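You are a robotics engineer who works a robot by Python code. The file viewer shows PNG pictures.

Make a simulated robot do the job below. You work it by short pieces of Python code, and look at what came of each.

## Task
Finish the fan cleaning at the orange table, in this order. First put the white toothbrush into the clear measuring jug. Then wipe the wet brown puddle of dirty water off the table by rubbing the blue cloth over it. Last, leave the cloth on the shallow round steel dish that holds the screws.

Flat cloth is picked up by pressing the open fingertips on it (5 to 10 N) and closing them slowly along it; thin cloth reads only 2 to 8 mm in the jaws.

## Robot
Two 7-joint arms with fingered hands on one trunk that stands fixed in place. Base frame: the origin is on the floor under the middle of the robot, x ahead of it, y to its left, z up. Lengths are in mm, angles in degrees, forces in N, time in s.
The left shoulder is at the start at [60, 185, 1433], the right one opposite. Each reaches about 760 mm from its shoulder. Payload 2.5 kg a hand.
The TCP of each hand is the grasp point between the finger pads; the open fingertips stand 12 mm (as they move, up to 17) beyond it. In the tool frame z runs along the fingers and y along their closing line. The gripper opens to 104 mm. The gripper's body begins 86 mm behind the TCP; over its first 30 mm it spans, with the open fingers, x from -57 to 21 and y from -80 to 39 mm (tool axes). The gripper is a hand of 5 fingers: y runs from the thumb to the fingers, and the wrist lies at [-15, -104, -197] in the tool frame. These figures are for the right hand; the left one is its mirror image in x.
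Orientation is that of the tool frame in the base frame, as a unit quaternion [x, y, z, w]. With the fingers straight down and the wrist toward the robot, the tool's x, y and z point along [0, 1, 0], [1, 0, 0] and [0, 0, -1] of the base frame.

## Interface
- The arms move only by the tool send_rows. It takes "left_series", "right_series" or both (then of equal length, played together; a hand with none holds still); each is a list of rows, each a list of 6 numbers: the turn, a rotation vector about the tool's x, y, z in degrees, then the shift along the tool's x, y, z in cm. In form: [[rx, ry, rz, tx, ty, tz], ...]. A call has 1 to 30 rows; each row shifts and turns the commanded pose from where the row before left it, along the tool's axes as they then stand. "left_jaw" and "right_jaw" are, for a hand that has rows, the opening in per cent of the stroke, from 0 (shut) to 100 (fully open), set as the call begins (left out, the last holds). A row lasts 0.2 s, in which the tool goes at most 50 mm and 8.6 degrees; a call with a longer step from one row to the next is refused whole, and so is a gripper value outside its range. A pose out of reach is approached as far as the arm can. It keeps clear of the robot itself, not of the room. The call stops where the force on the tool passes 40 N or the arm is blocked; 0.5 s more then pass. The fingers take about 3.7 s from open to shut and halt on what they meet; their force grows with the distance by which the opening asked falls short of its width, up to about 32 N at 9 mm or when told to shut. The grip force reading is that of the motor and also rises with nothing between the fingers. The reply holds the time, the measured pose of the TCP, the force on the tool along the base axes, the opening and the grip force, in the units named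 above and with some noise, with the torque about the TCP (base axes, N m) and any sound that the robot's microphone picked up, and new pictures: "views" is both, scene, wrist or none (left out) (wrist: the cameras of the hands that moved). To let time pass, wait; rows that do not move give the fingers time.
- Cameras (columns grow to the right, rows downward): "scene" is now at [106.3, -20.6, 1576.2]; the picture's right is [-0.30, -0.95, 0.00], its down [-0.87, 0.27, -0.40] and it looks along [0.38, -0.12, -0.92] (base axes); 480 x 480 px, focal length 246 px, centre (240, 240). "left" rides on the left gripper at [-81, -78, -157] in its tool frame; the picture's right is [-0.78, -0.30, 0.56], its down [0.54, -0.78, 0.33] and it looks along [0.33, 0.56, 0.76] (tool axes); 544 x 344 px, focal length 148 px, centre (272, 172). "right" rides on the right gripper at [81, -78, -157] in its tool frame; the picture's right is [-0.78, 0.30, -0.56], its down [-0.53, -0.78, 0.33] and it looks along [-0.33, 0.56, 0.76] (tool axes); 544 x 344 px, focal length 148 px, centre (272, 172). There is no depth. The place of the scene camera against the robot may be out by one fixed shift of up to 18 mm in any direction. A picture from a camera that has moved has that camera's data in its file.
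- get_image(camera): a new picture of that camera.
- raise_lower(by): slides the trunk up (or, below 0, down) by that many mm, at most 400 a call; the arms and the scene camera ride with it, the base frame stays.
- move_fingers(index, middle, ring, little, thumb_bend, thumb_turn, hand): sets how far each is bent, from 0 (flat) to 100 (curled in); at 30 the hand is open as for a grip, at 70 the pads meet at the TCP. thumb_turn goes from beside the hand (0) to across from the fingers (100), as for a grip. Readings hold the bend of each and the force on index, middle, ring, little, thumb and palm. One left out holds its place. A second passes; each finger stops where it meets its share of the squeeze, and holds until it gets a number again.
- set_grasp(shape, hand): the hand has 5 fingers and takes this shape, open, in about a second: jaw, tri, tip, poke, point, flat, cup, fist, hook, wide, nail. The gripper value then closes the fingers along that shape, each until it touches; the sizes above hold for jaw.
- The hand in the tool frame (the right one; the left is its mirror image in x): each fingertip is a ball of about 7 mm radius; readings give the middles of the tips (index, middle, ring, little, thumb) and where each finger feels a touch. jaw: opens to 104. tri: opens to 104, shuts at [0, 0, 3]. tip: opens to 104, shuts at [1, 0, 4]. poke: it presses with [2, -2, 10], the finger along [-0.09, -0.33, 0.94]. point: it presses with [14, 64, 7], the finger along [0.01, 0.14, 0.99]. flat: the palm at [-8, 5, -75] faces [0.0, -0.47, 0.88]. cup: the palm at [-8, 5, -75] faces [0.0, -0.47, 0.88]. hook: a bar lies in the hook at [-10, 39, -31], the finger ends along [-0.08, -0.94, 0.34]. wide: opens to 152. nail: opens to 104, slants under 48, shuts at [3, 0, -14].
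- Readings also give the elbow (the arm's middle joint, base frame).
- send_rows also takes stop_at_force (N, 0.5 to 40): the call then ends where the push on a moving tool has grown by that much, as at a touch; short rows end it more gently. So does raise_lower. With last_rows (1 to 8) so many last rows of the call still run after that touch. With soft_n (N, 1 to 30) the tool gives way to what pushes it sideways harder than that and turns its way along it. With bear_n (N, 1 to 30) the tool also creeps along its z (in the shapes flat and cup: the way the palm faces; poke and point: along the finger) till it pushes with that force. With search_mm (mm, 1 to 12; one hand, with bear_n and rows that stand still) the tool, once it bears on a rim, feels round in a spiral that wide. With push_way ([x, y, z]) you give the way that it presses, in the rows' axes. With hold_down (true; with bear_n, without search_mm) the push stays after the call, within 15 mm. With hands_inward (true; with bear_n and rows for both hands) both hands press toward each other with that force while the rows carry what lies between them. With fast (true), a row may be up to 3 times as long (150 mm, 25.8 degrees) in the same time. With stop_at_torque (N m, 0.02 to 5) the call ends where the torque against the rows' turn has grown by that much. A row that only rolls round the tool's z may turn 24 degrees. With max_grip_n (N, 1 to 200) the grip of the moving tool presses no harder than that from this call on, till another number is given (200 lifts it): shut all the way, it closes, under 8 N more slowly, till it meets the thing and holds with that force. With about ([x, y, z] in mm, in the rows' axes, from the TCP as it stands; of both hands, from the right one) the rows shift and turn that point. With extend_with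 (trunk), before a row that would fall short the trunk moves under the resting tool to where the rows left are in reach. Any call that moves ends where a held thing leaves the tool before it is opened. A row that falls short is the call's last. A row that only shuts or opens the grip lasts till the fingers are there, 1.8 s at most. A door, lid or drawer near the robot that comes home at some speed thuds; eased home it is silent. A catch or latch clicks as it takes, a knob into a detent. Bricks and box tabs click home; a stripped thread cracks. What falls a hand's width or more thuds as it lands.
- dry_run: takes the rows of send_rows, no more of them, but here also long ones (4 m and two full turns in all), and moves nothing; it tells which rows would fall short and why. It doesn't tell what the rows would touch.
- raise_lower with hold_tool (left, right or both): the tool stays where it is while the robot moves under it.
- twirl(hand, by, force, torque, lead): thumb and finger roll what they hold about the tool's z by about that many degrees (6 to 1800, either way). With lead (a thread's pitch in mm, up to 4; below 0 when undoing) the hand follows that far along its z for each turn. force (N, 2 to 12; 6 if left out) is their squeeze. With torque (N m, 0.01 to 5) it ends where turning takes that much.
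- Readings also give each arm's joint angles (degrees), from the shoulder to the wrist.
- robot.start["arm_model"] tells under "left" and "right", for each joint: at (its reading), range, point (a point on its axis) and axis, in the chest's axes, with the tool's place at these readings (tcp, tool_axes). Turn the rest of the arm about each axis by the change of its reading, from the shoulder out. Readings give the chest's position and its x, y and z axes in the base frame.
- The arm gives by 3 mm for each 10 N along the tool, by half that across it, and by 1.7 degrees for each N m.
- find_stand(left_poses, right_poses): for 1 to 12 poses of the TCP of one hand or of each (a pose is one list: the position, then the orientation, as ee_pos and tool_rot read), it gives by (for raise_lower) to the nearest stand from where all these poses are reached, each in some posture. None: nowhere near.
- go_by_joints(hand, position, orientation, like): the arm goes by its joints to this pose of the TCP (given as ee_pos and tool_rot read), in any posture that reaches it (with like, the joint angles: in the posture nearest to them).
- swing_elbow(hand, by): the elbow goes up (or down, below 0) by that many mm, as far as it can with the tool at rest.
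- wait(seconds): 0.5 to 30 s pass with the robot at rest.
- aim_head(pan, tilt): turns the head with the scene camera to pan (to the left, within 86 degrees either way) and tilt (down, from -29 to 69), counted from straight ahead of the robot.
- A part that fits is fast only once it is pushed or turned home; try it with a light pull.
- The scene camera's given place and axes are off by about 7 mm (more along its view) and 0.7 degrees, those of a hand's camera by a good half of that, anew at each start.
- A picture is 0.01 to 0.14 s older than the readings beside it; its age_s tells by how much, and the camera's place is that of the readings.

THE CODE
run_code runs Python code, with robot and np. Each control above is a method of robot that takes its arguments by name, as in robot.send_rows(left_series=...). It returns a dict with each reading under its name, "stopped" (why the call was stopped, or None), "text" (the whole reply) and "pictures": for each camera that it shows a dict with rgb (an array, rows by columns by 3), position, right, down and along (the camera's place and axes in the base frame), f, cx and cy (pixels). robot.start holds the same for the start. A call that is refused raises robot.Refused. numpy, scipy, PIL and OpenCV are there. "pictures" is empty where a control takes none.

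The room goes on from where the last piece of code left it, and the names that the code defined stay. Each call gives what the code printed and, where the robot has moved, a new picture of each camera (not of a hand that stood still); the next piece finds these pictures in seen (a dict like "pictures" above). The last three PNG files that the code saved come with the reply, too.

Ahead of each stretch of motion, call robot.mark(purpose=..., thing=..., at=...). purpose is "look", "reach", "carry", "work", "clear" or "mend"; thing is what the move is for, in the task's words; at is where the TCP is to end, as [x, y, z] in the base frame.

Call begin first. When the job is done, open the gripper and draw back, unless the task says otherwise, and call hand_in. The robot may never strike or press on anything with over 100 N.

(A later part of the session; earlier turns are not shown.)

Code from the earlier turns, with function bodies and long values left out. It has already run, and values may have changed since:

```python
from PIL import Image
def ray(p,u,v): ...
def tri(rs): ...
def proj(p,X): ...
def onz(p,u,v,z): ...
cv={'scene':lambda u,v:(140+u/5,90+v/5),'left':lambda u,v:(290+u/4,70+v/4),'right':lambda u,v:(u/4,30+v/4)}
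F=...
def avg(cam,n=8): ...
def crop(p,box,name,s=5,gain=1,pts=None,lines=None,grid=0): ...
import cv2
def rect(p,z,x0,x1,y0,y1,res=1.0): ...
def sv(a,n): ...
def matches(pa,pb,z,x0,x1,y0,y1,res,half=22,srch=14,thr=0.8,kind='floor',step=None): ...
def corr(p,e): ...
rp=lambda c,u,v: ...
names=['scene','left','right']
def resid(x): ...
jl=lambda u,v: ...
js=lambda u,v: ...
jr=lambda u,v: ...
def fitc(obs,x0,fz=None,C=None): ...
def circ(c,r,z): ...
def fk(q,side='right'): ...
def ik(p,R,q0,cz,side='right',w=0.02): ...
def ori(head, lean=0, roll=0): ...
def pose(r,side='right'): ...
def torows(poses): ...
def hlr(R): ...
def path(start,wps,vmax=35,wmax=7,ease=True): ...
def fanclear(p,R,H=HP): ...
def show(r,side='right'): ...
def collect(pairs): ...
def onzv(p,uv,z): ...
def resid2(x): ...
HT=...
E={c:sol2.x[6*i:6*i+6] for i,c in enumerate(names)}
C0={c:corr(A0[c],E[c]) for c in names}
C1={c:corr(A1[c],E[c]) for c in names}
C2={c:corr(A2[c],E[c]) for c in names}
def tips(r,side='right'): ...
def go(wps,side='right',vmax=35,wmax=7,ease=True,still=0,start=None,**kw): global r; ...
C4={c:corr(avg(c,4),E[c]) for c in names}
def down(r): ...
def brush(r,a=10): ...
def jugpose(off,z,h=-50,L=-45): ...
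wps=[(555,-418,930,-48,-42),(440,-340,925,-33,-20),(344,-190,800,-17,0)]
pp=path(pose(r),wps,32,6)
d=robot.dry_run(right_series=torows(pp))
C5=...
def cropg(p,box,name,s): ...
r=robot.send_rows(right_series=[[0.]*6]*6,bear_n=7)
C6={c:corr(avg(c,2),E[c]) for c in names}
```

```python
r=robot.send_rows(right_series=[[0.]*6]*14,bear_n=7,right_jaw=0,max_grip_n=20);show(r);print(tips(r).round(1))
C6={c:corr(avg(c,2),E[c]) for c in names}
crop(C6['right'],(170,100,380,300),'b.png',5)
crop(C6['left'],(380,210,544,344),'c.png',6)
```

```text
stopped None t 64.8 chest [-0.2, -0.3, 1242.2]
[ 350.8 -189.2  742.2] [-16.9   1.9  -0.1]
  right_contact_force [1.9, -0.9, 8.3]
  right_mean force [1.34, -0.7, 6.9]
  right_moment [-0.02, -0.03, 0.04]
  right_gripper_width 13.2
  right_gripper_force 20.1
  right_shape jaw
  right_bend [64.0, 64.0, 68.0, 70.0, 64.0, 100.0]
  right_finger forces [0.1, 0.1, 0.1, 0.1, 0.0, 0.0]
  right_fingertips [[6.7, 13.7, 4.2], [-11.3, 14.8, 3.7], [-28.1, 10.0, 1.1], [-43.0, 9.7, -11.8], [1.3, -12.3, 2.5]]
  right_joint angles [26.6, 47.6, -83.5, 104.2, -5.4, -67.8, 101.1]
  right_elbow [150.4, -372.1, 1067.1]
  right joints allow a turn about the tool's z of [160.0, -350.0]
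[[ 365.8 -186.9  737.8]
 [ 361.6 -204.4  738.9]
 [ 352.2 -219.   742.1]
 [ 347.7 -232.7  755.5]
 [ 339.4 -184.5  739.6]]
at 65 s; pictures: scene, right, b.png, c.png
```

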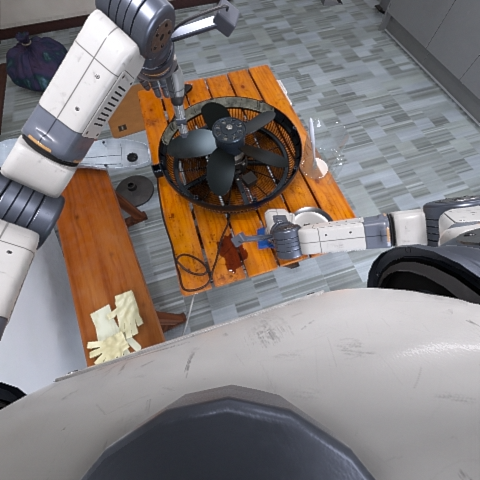

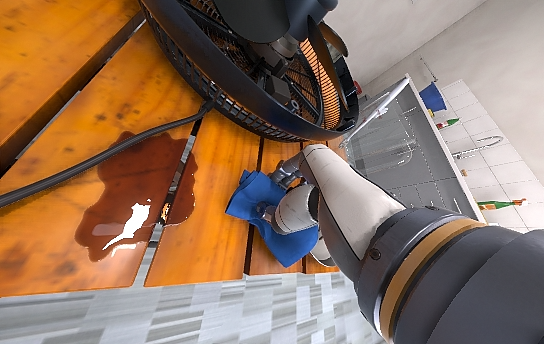

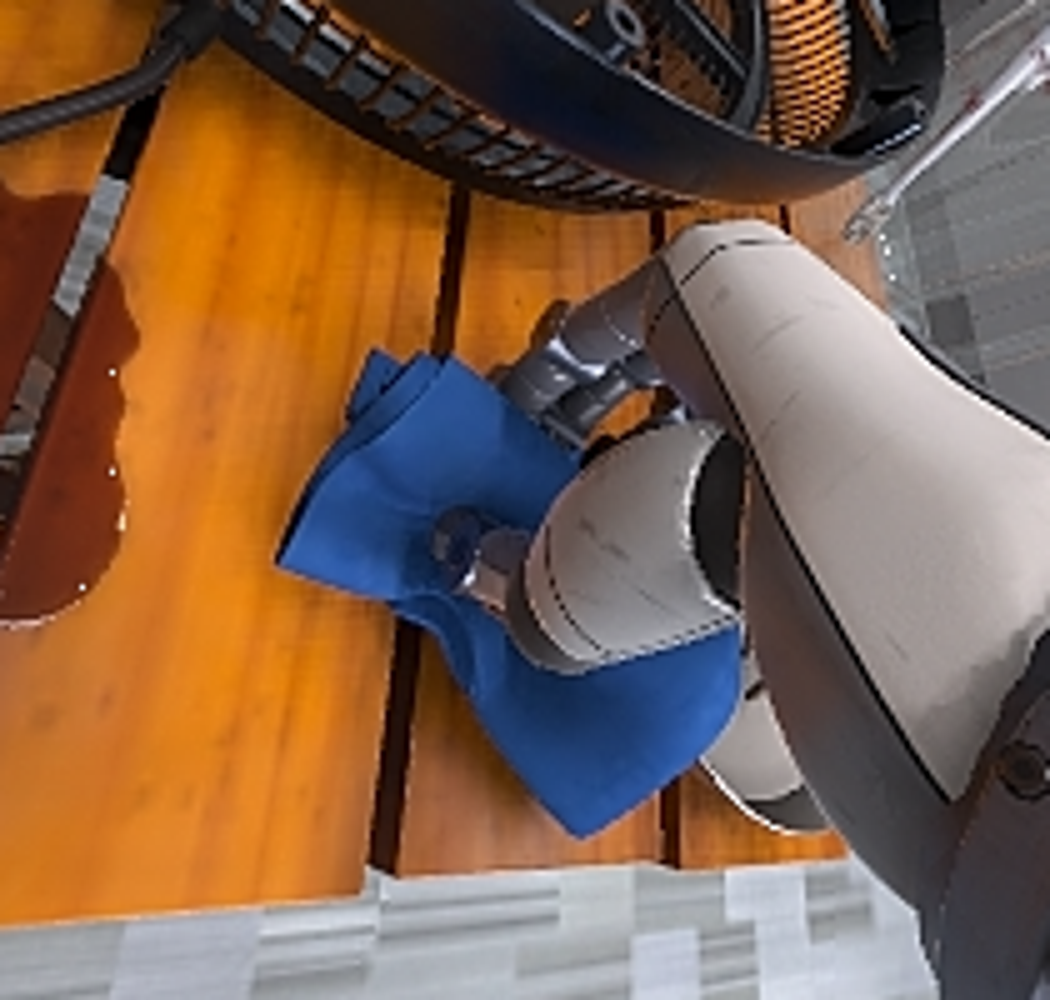

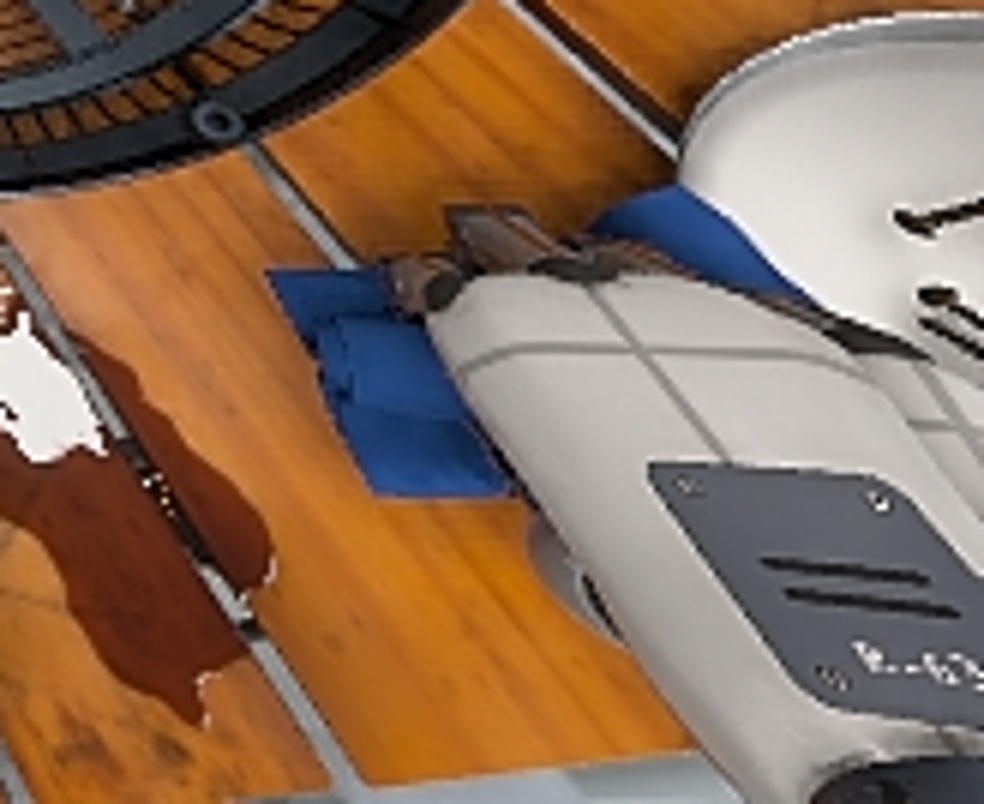

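```python
def top(C,name,cams=names,box=(250,450,-200,30),res=0.45):
    ims=[]
    for c in cams:
        a=np.ascontiguousarray(np.clip(rect(C[c],720.3,*box,res),0,255).astype(np.uint8))
        for x in range(-600,700,50):
            if box[0]<x<box[1]:
                v=int((box[1]-x)/res);cv2.line(a,(0,v),(12,v),(0,255,0));cv2.putText(a,str(x),(14,v+4),0,0.4,(0,255,0))
            if box[2]<x<box[3]:
                u=int((box[3]-x)/res);cv2.line(a,(u,0),(u,12),(0,255,0));cv2.putText(a,str(x),(u-14,24),0,0.4,(0,255,0))
        ims.append(a)
    sv(np.hstack(ims),name)
top(C6,'a.png')
HJ=np.array([[x,y,z] for x in(-50,-20,20) for y,z in((22,10),(45,-20),(55,-40),(50,-86))]+[[x,y,z] for x in(-58,-20,24) for y,z in((39,-116),(0,-86),(-50,-110),(-80,-116))]+[[81+a,-78+b,-157+c] for a in(-30,30) for b in(-30,30) for c in(-30,30)],float)
for w in[(385,-62,742,-17,2),(385,-90,742,-17,2),(385,-62,742,-30,2),(385,-62,742,10,2)]:print(w,fanclear(np.array(w[:3]),ori(*w[3:]),HJ))
pp=path(pose(r),[(350,-120,765,-17,2),(380,-90,742,-17,2),(295,-90,742,-17,2),(380,-65,742,-17,2),(295,-45,742,-17,2),(350,-40,742,-17,2)],40)
print(robot.dry_run(right_series=torows(pp))['text'])
```

```text
(385, -62, 742, -17, 2) (2, 731)
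(385, -90, 742, -17, 2) (0, 731)
(385, -62, 742, -30, 2) (0, 731)
(385, -62, 742, 10, 2) (0, 731)
every row is in reach
right fingertips at the last pose, as now bent (base frame): [[362.0, -38.0, 733.0], [358.0, -55.0, 733.0], [348.0, -69.0, 737.0], [344.0, -82.0, 751.0], [336.0, -35.0, 735.0]]
at 65 s; pictures: scene, a.png
```

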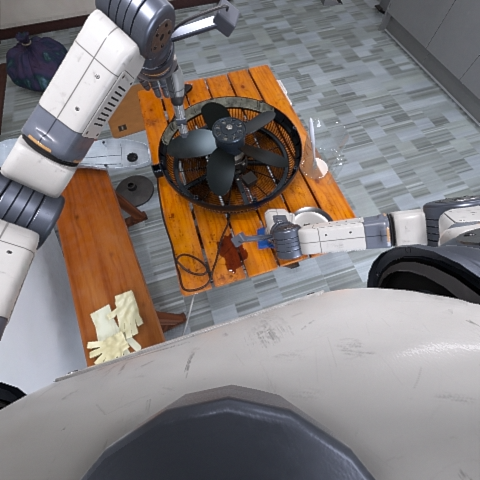

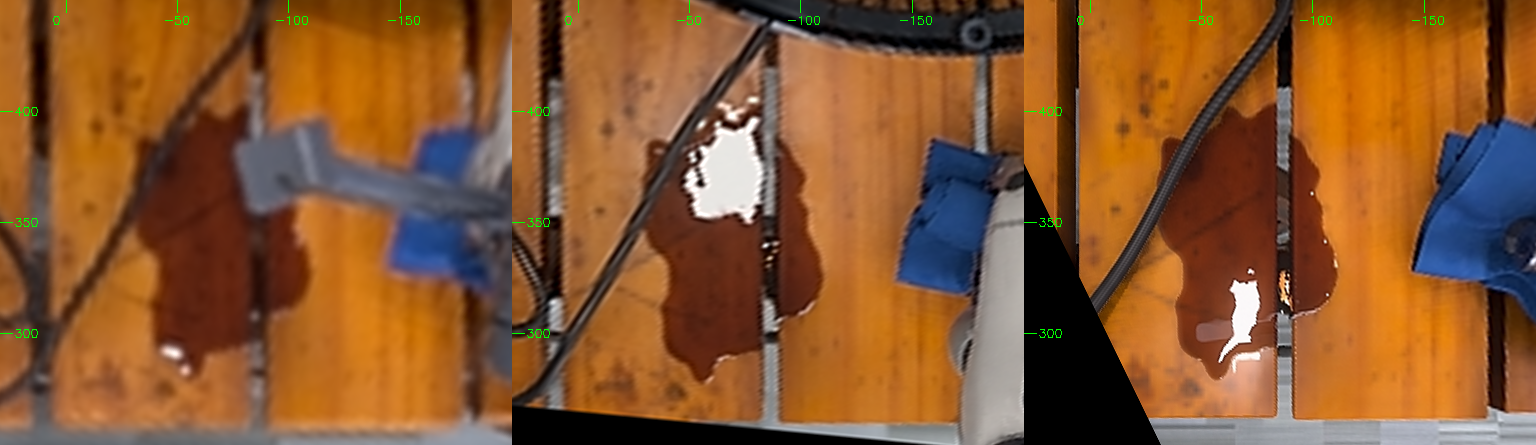

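```python
robot.mark(purpose='carry',thing='blue cloth',at=[318,-85,744])
go([(349,-180,756,-16,2,-1),(335,-130,764,-11,2,-3),(318,-85,746,-6,2,-5)],vmax=16);show(r)
C6={c:corr(avg(c,2),E[c]) for c in names}
crop(C6['right'],(170,100,380,300),'b.png',5)
top(C6,'a.png')
```

```text
stopped None t 67.2 chest [-0.8, -0.4, 1242.0]
[315.5 -86.3 742.2] [-6.4  2.6 -5.2]
  right_contact_force [0.8, -2.8, 5.3]
  right_moment [-0.05, 0.01, -0.07]
  right_gripper_width 13.0
  right_gripper_force 20.3
  right_shape jaw
  right_bend [64.0, 64.0, 69.0, 70.0, 64.0, 100.0]
  right_finger forces [0.0, 0.0, 0.0, 0.0, 0.0, 0.0]
  right_fingertips [[4.8, 13.5, 4.3], [-11.3, 14.8, 3.7], [-28.5, 8.1, 1.2], [-42.5, 9.1, -12.0], [1.2, -12.4, 2.2]]
  right_joint angles [22.9, 33.5, -89.6, 104.4, -19.2, -78.0, 98.9]
  right_elbow [154.1, -317.9, 1024.2]
  right joints allow a turn about the tool's z of [100.0, -100.0]
at 67 s; pictures: scene, right, b.png, a.png
```

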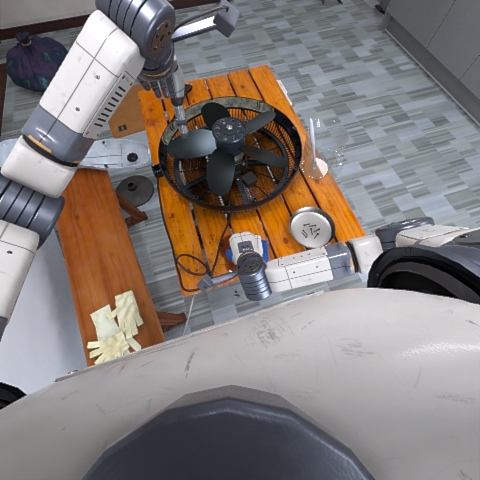

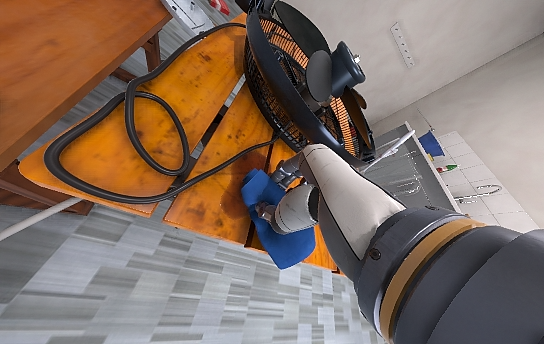

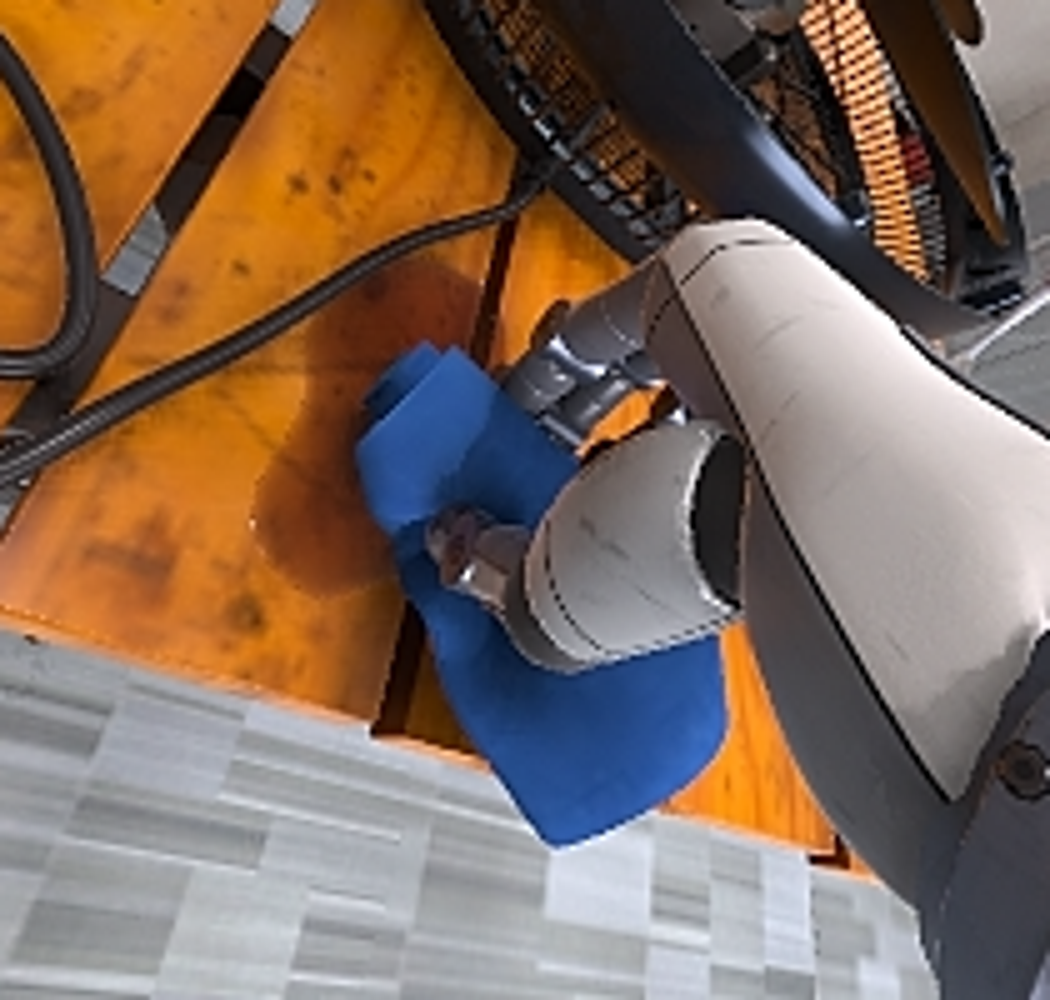

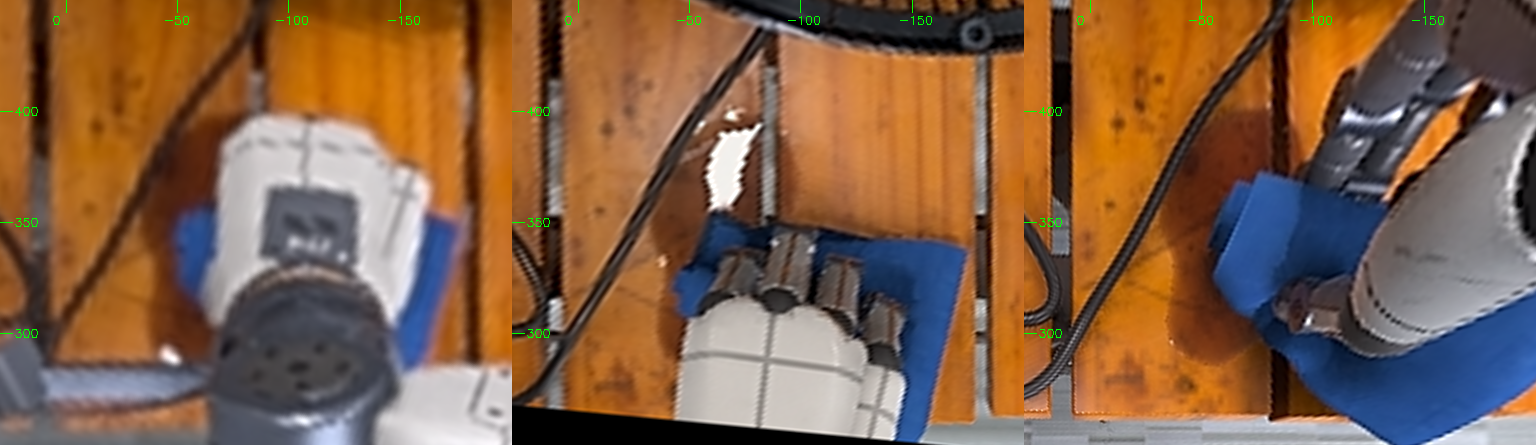

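```python
def wipe(pts,n=6,vmax=15):
    global r
    p,R=pose(r);a=hlr(R)
    wps=[(q[0],q[1],p[2],*(q[2:] if len(q)>2 else a)) for q in pts]
    rows=torows(path((p,R),wps,vmax,4));print(len(rows))
    d=robot.dry_run(right_series=rows)['text']
    if 'every row' not in d:print(d);return
    robot.mark(purpose='work',thing='wet brown puddle',at=[float(v) for v in wps[-1][:3]])
    r=robot.send_rows(right_series=rows,bear_n=n,push_way=down(r));show(r)
wipe([(378,-84),(340,-72),(297,-62),(340,-58),(378,-60),(345,-42),(300,-42)])
C6={c:corr(avg(c,2),E[c]) for c in names}
crop(C6['right'],(170,100,380,300),'b.png',5)
top(C6,'a.png')
```

```text
22
stopped None t 72.1 chest [-0.7, -0.3, 1241.9]
[302.3 -38.4 740.8] [-6.2  2.1 -5.5]
  right_contact_force [3.3, 0.1, 5.6]
  right_moment [-0.05, -0.03, 0.02]
  right_gripper_width 10.4
  right_gripper_force 20.1
  right_shape jaw
  right_bend [63.0, 64.0, 70.0, 70.0, 65.0, 100.0]
  right_finger forces [0.0, 0.0, 0.1, 0.0, 0.1, 0.0]
  right_fingertips [[6.1, 14.0, 4.6], [-12.0, 13.9, 3.9], [-26.9, 7.2, 1.9], [-41.8, 8.7, -12.1], [2.0, -10.9, 1.8]]
  right_joint angles [17.2, 24.8, -85.8, 100.7, -23.6, -81.2, 95.2]
  right_elbow [136.1, -280.0, 1006.2]
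  right joints allow a turn about the tool's z of [60.0, -110.0]
at 72 s; pictures: scene, right, b.png, a.png
```

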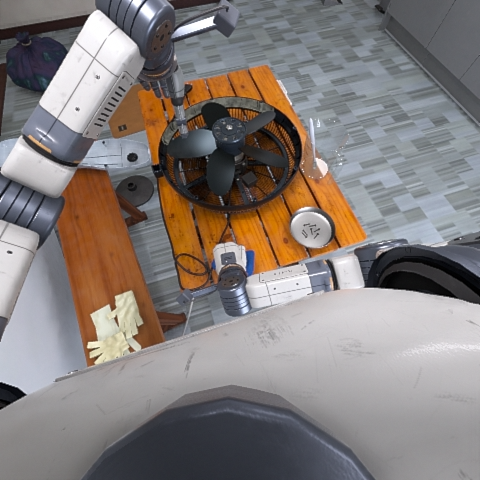

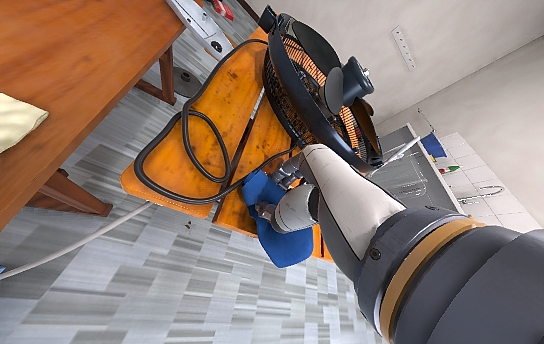

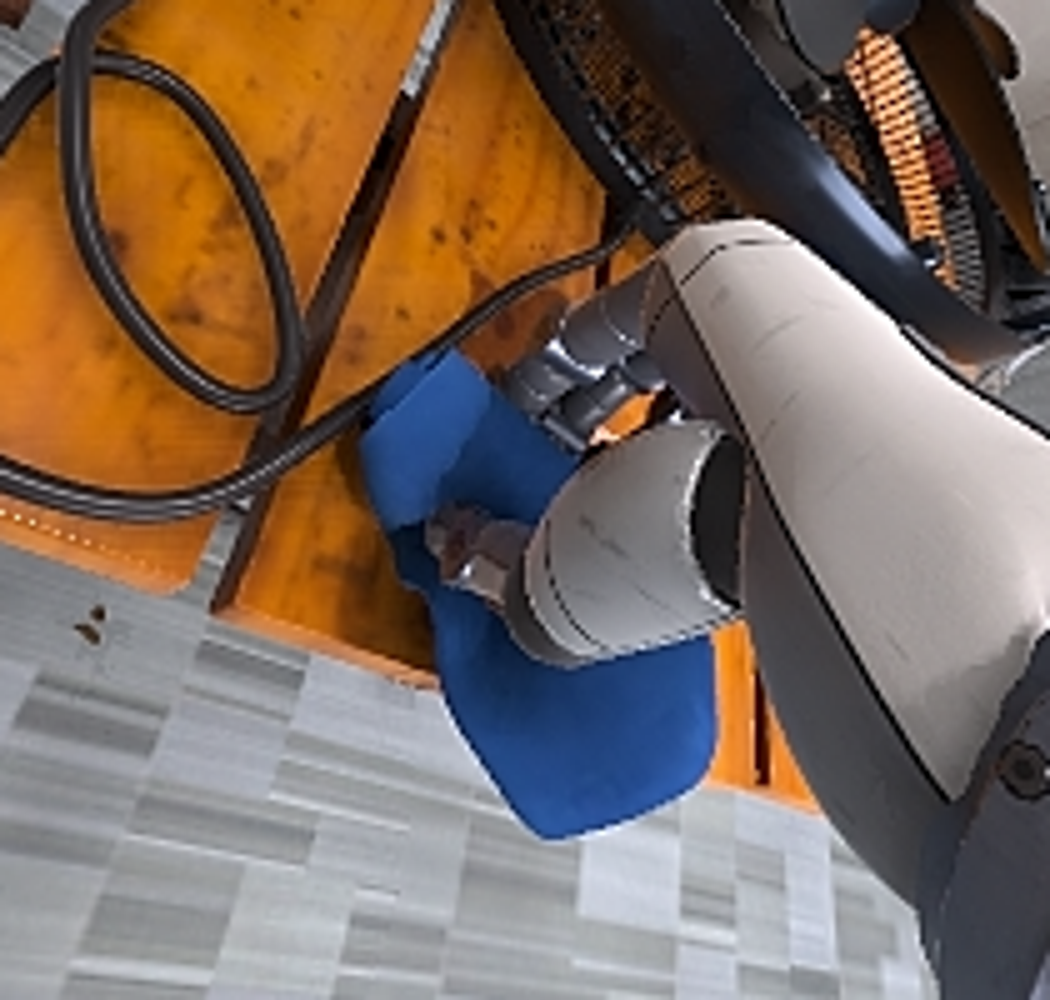

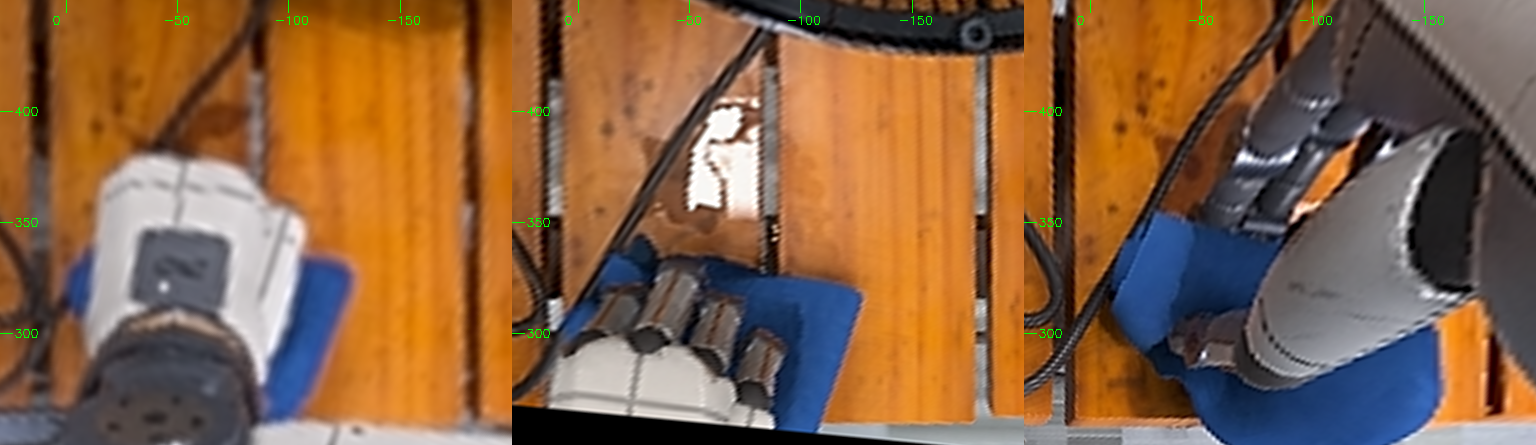

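```python
X=onz(C6['right'],170+93/5,100+627/5,0);print(X.round(0),onz(C6['right'],170+75/5,100+627/5,0).round(0),onz(C6['right'],170+100/5,100+607/5,0).round(0))
bx=(X[0]-250,X[0]+250,X[1]-250,X[1]+250)
sv(np.hstack([rect(p,0,*bx,1.3) for p in(C2['right'],C4['right'],C5['right'],C6['right'])]),'a.png')
sv(np.hstack([rect(p,723,250,480,-130,110,0.45) for p in(C1['left'],C6['left'],C6['right'])]),'b.png')
```

```text
[370. -78.   0.] [365. -62.   0.] [390. -75.   0.]
at 72 s; pictures: a.png, b.png
```

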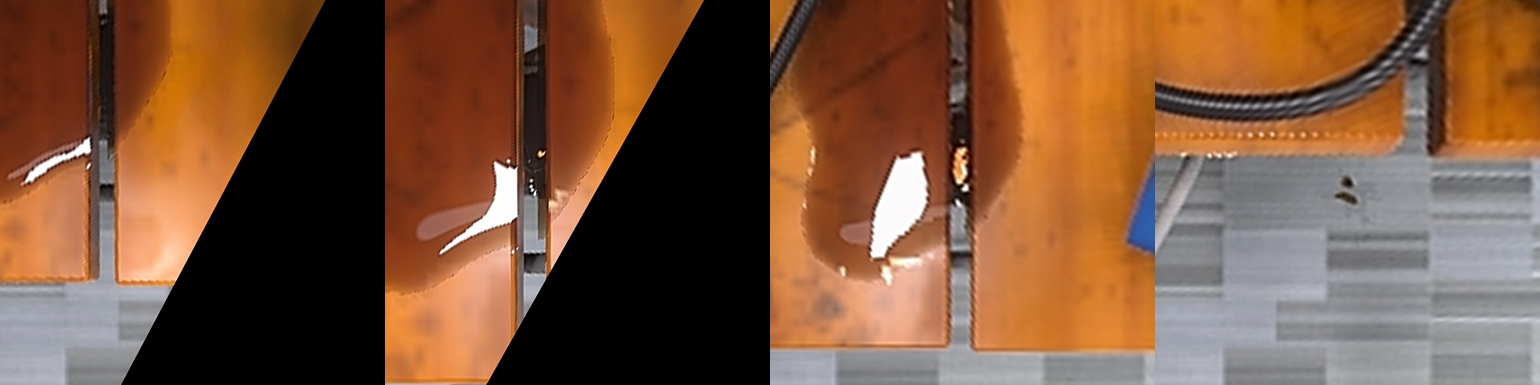

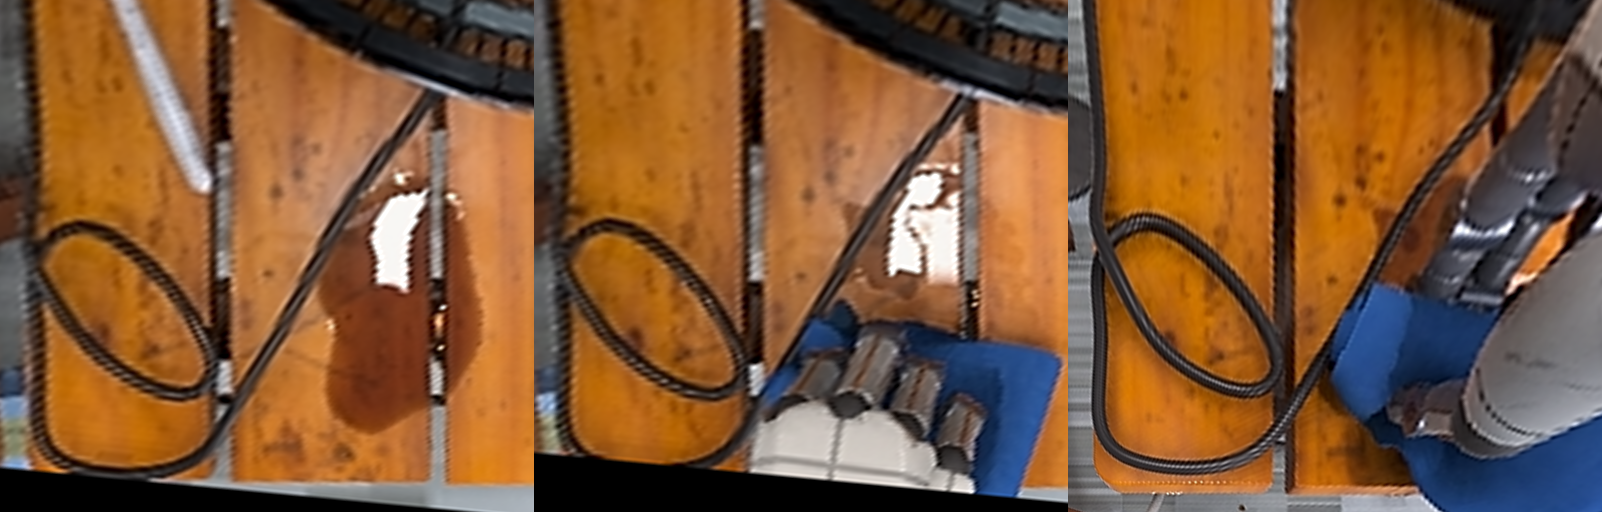

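```python
wipe([(350,-50),(390,-66),(355,-70),(325,-62),(355,-52),(391,-55),(352,-40),(382,-38)],vmax=12)
C6={c:corr(avg(c,2),E[c]) for c in names}
crop(C6['right'],(170,100,380,300),'b.png',5)
top(C6,'a.png',box=(250,450,-160,70))
```

```text
27
stopped None t 77.9 chest [-1.0, -1.5, 1242.3]
[376.4 -38.5 740.6] [-6.   2.1 -4.7]
  right_contact_force [-5.6, -0.7, 7.6]
  right_moment [-0.02, 0.07, -0.02]
  right_gripper_width 9.1
  right_gripper_force 20.4
  right_shape jaw
  right_bend [64.0, 65.0, 70.0, 71.0, 65.0, 100.0]
  right_finger forces [0.0, 0.1, 0.1, 0.0, 0.0, 0.0]
  right_fingertips [[6.4, 14.3, 5.0], [-11.3, 12.9, 3.4], [-28.2, 6.0, 1.7], [-42.0, 6.8, -12.0], [2.3, -11.8, 1.7]]
  right_joint angles [21.7, 20.9, -76.3, 90.9, -16.3, -72.6, 86.4]
  right_elbow [160.1, -263.1, 1006.2]
  right joints allow a turn about the tool's z of [50.0, -90.0]
at 78 s; pictures: scene, right, b.png, a.png
```

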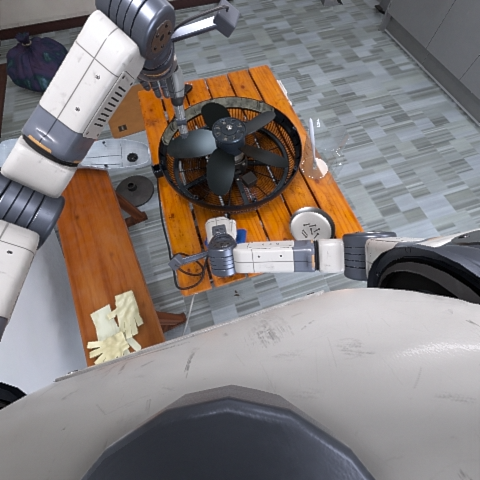

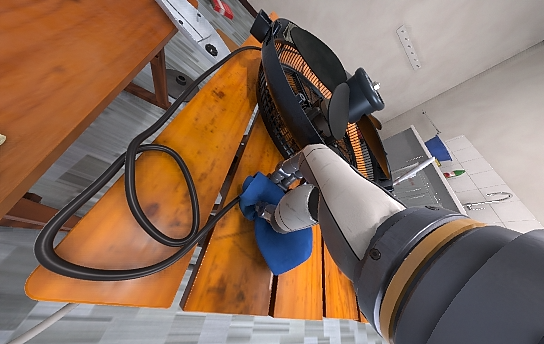

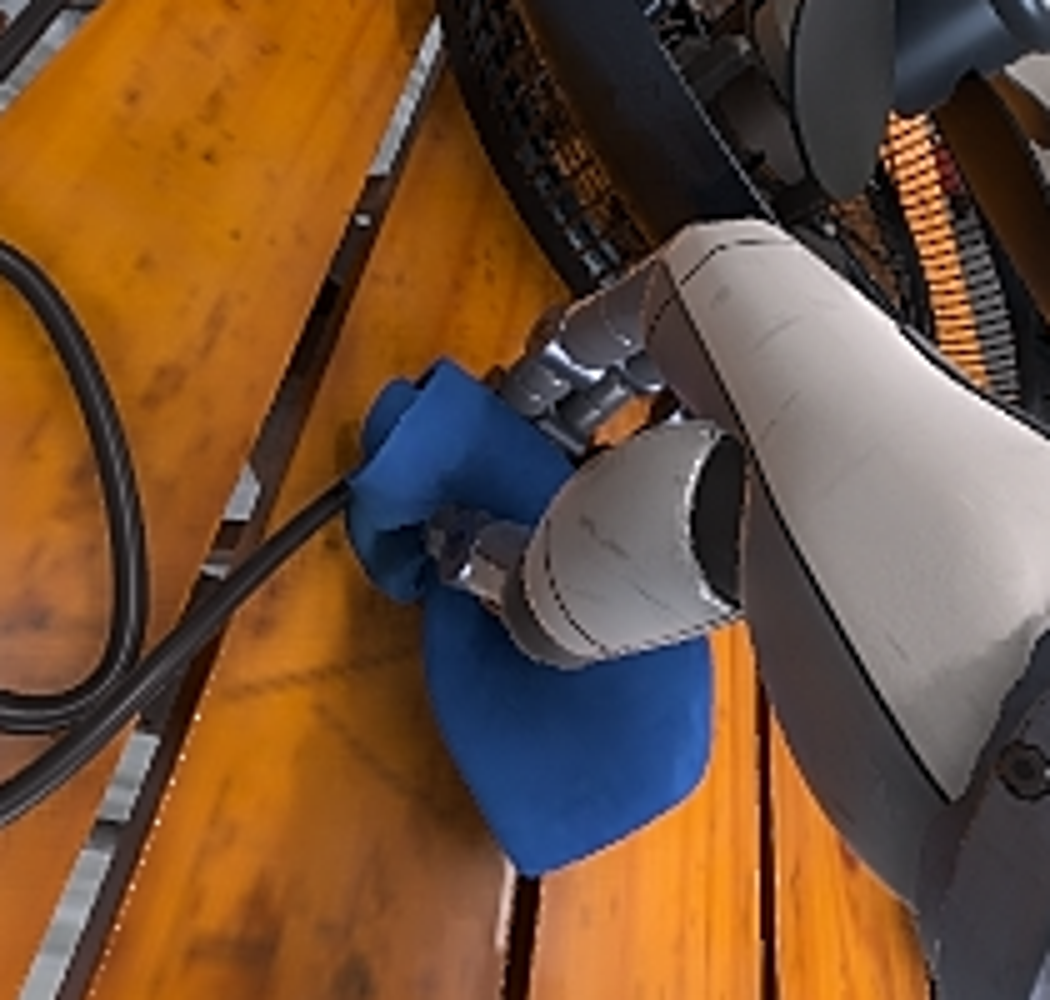

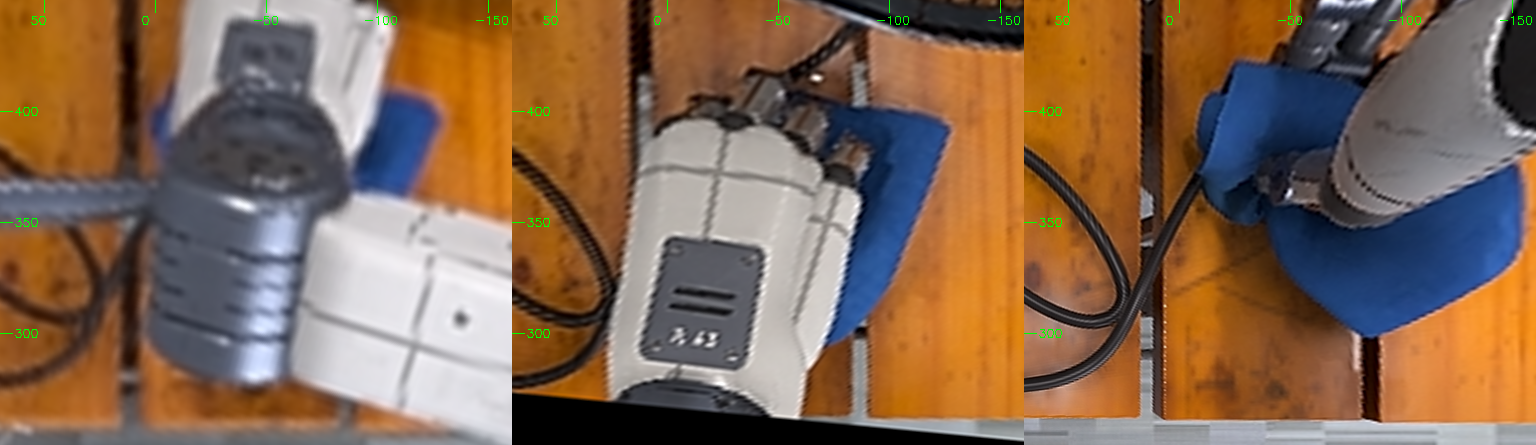

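```python
C7={c:corr(avg(c,4),E[c]) for c in names}
sv(np.hstack([rect(p,723,240,720,-130,170,0.75) for p in(C1['scene'],C7['scene'],C7['left'],C7['right'])]),'b.png')
crop(C7['right'],(10,0,300,320),'a.png',4)
sv(np.hstack([rect(p,723,240,1150,-200,170,1.2) for p in(C1['scene'],C7['scene'],C1['left'],C7['left'])]),'c.png')
```

```text
at 78 s; pictures: b.png, a.png, c.png
```

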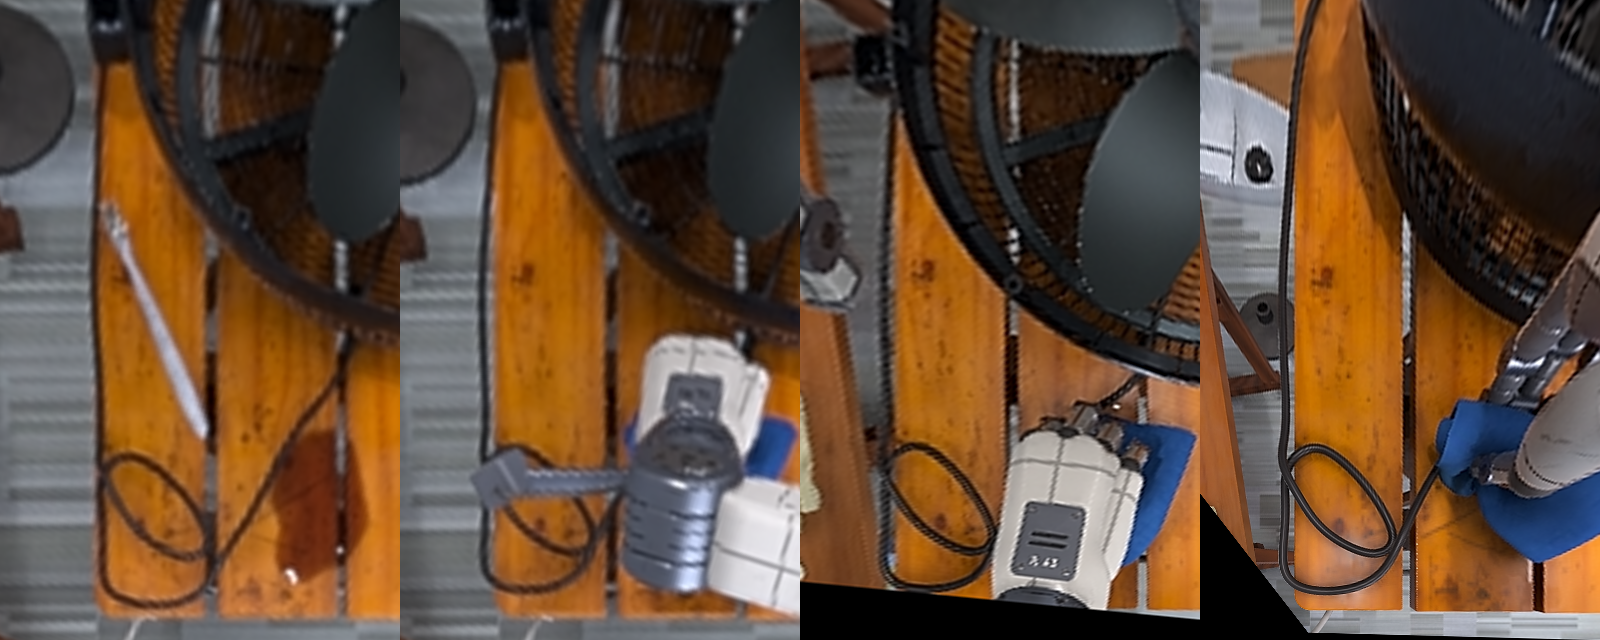

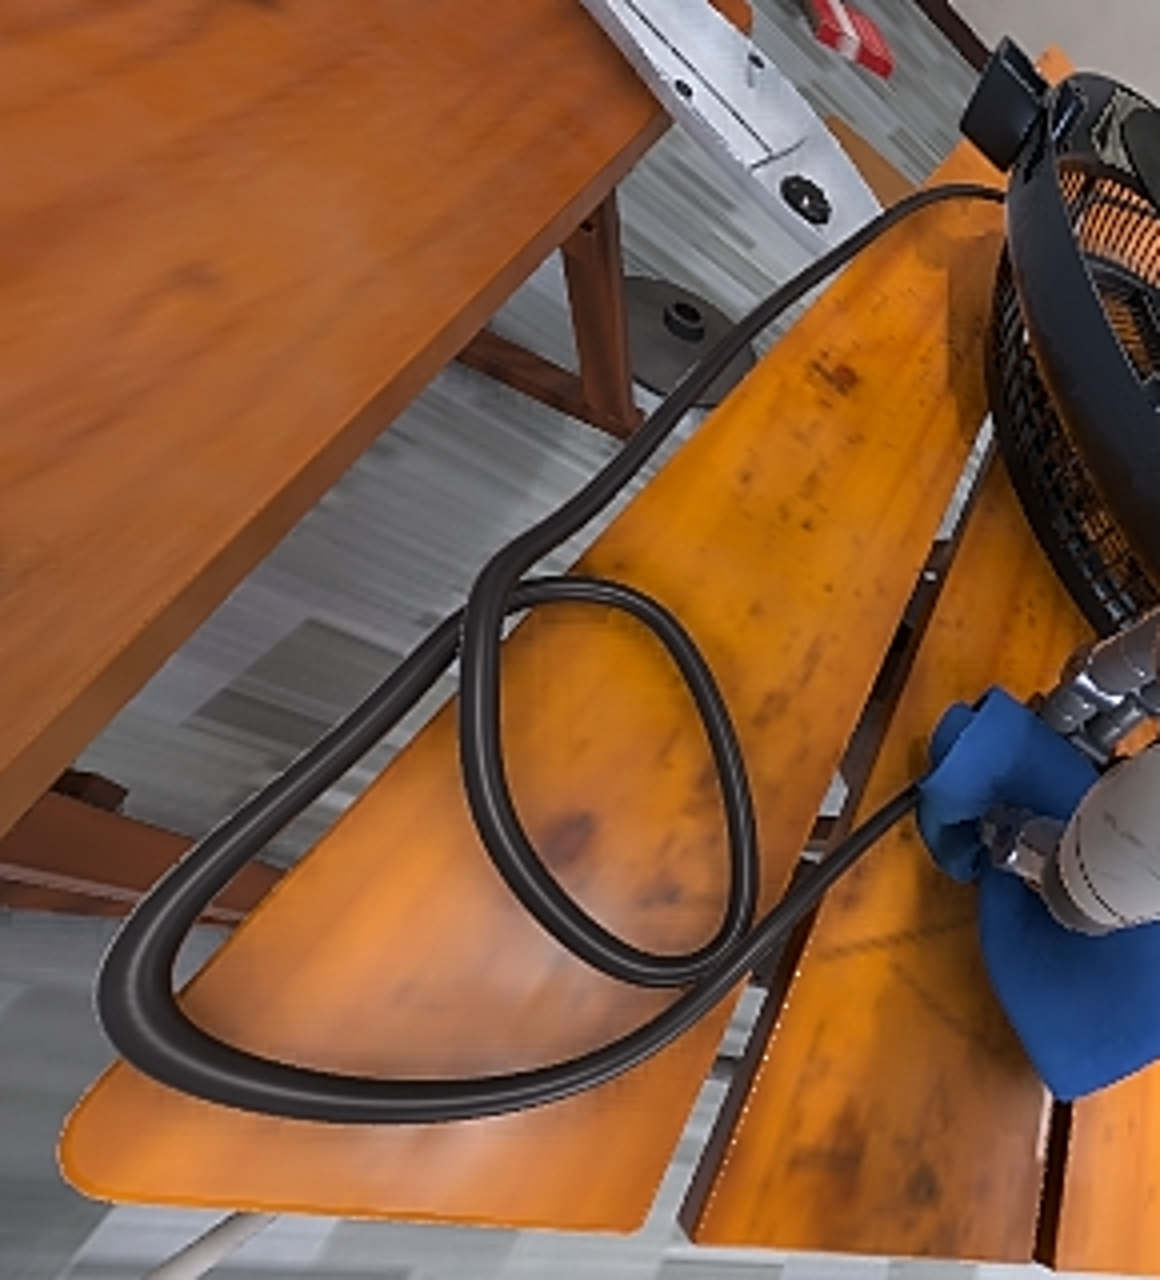

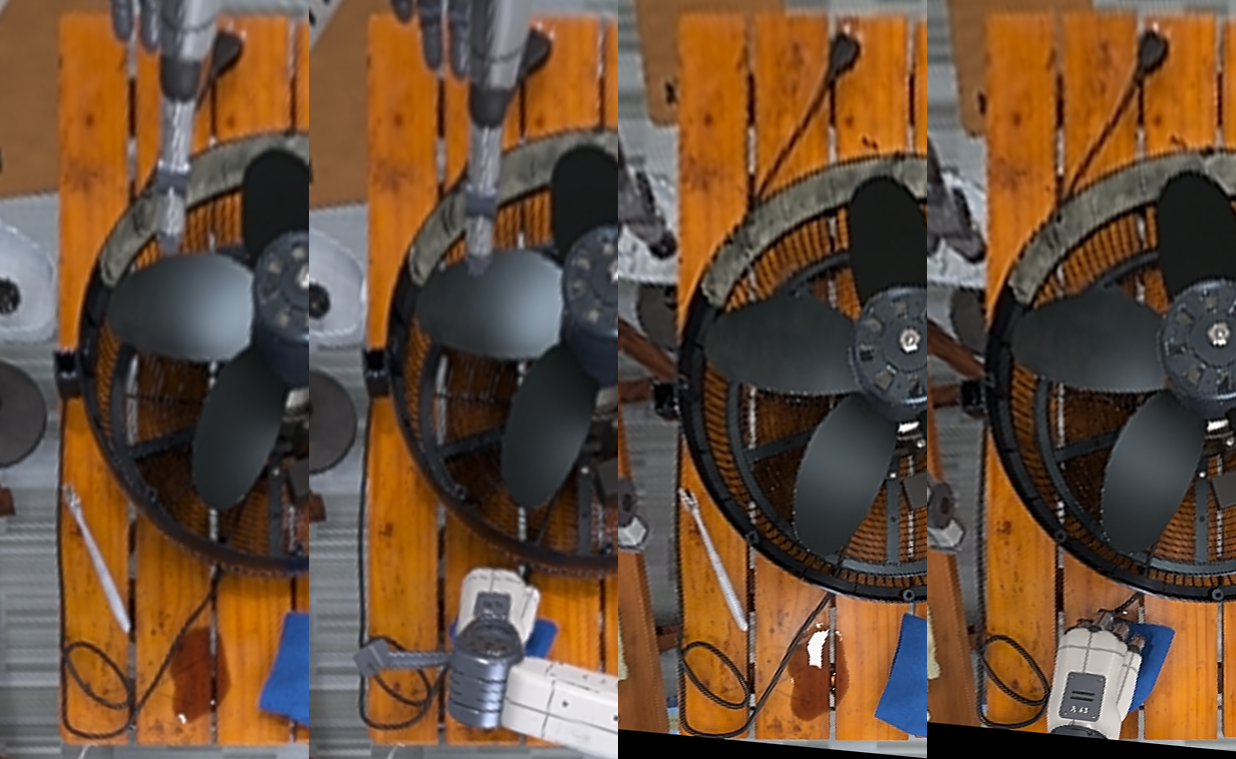

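```python
wipe([(356,-40),(376,-42),(392,-57),(345,-58),(298,-56),(298,-74),(345,-84),(325,-118)],vmax=12)
C7={c:corr(avg(c,4),E[c]) for c in names}
crop(C7['right'],(130,90,340,290),'b.png',5)
top(C7,'a.png',box=(250,450,-160,70))
top(C1,'c.png',box=(250,450,-160,70))
```

```text
24
stopped None t 83.2 chest [-0.5, -1.3, 1242.3]
[ 331.  -115.5  741.9] [-6.   2.  -5.1]
  right_contact_force [1.0, 2.1, 5.3]
  right_moment [0.01, -0.05, 0.05]
  right_gripper_width 9.0
  right_gripper_force 20.2
  right_shape jaw
  right_bend [63.0, 65.0, 70.0, 71.0, 65.0, 100.0]
  right_finger forces [0.0, 0.1, 0.0, 0.0, 0.1, 0.0]
  right_fingertips [[6.4, 14.3, 5.0], [-11.0, 14.1, 5.0], [-28.2, 6.0, 1.7], [-42.0, 6.8, -12.0], [3.1, -12.3, 1.8]]
  right_joint angles [11.6, 37.6, -72.9, 104.8, -22.0, -68.4, 89.3]
  right_elbow [110.8, -335.5, 1023.6]
  right joints allow a turn about the tool's z of [90.0, -100.0]
at 83 s; pictures: scene, right, b.png, a.png, c.png
```

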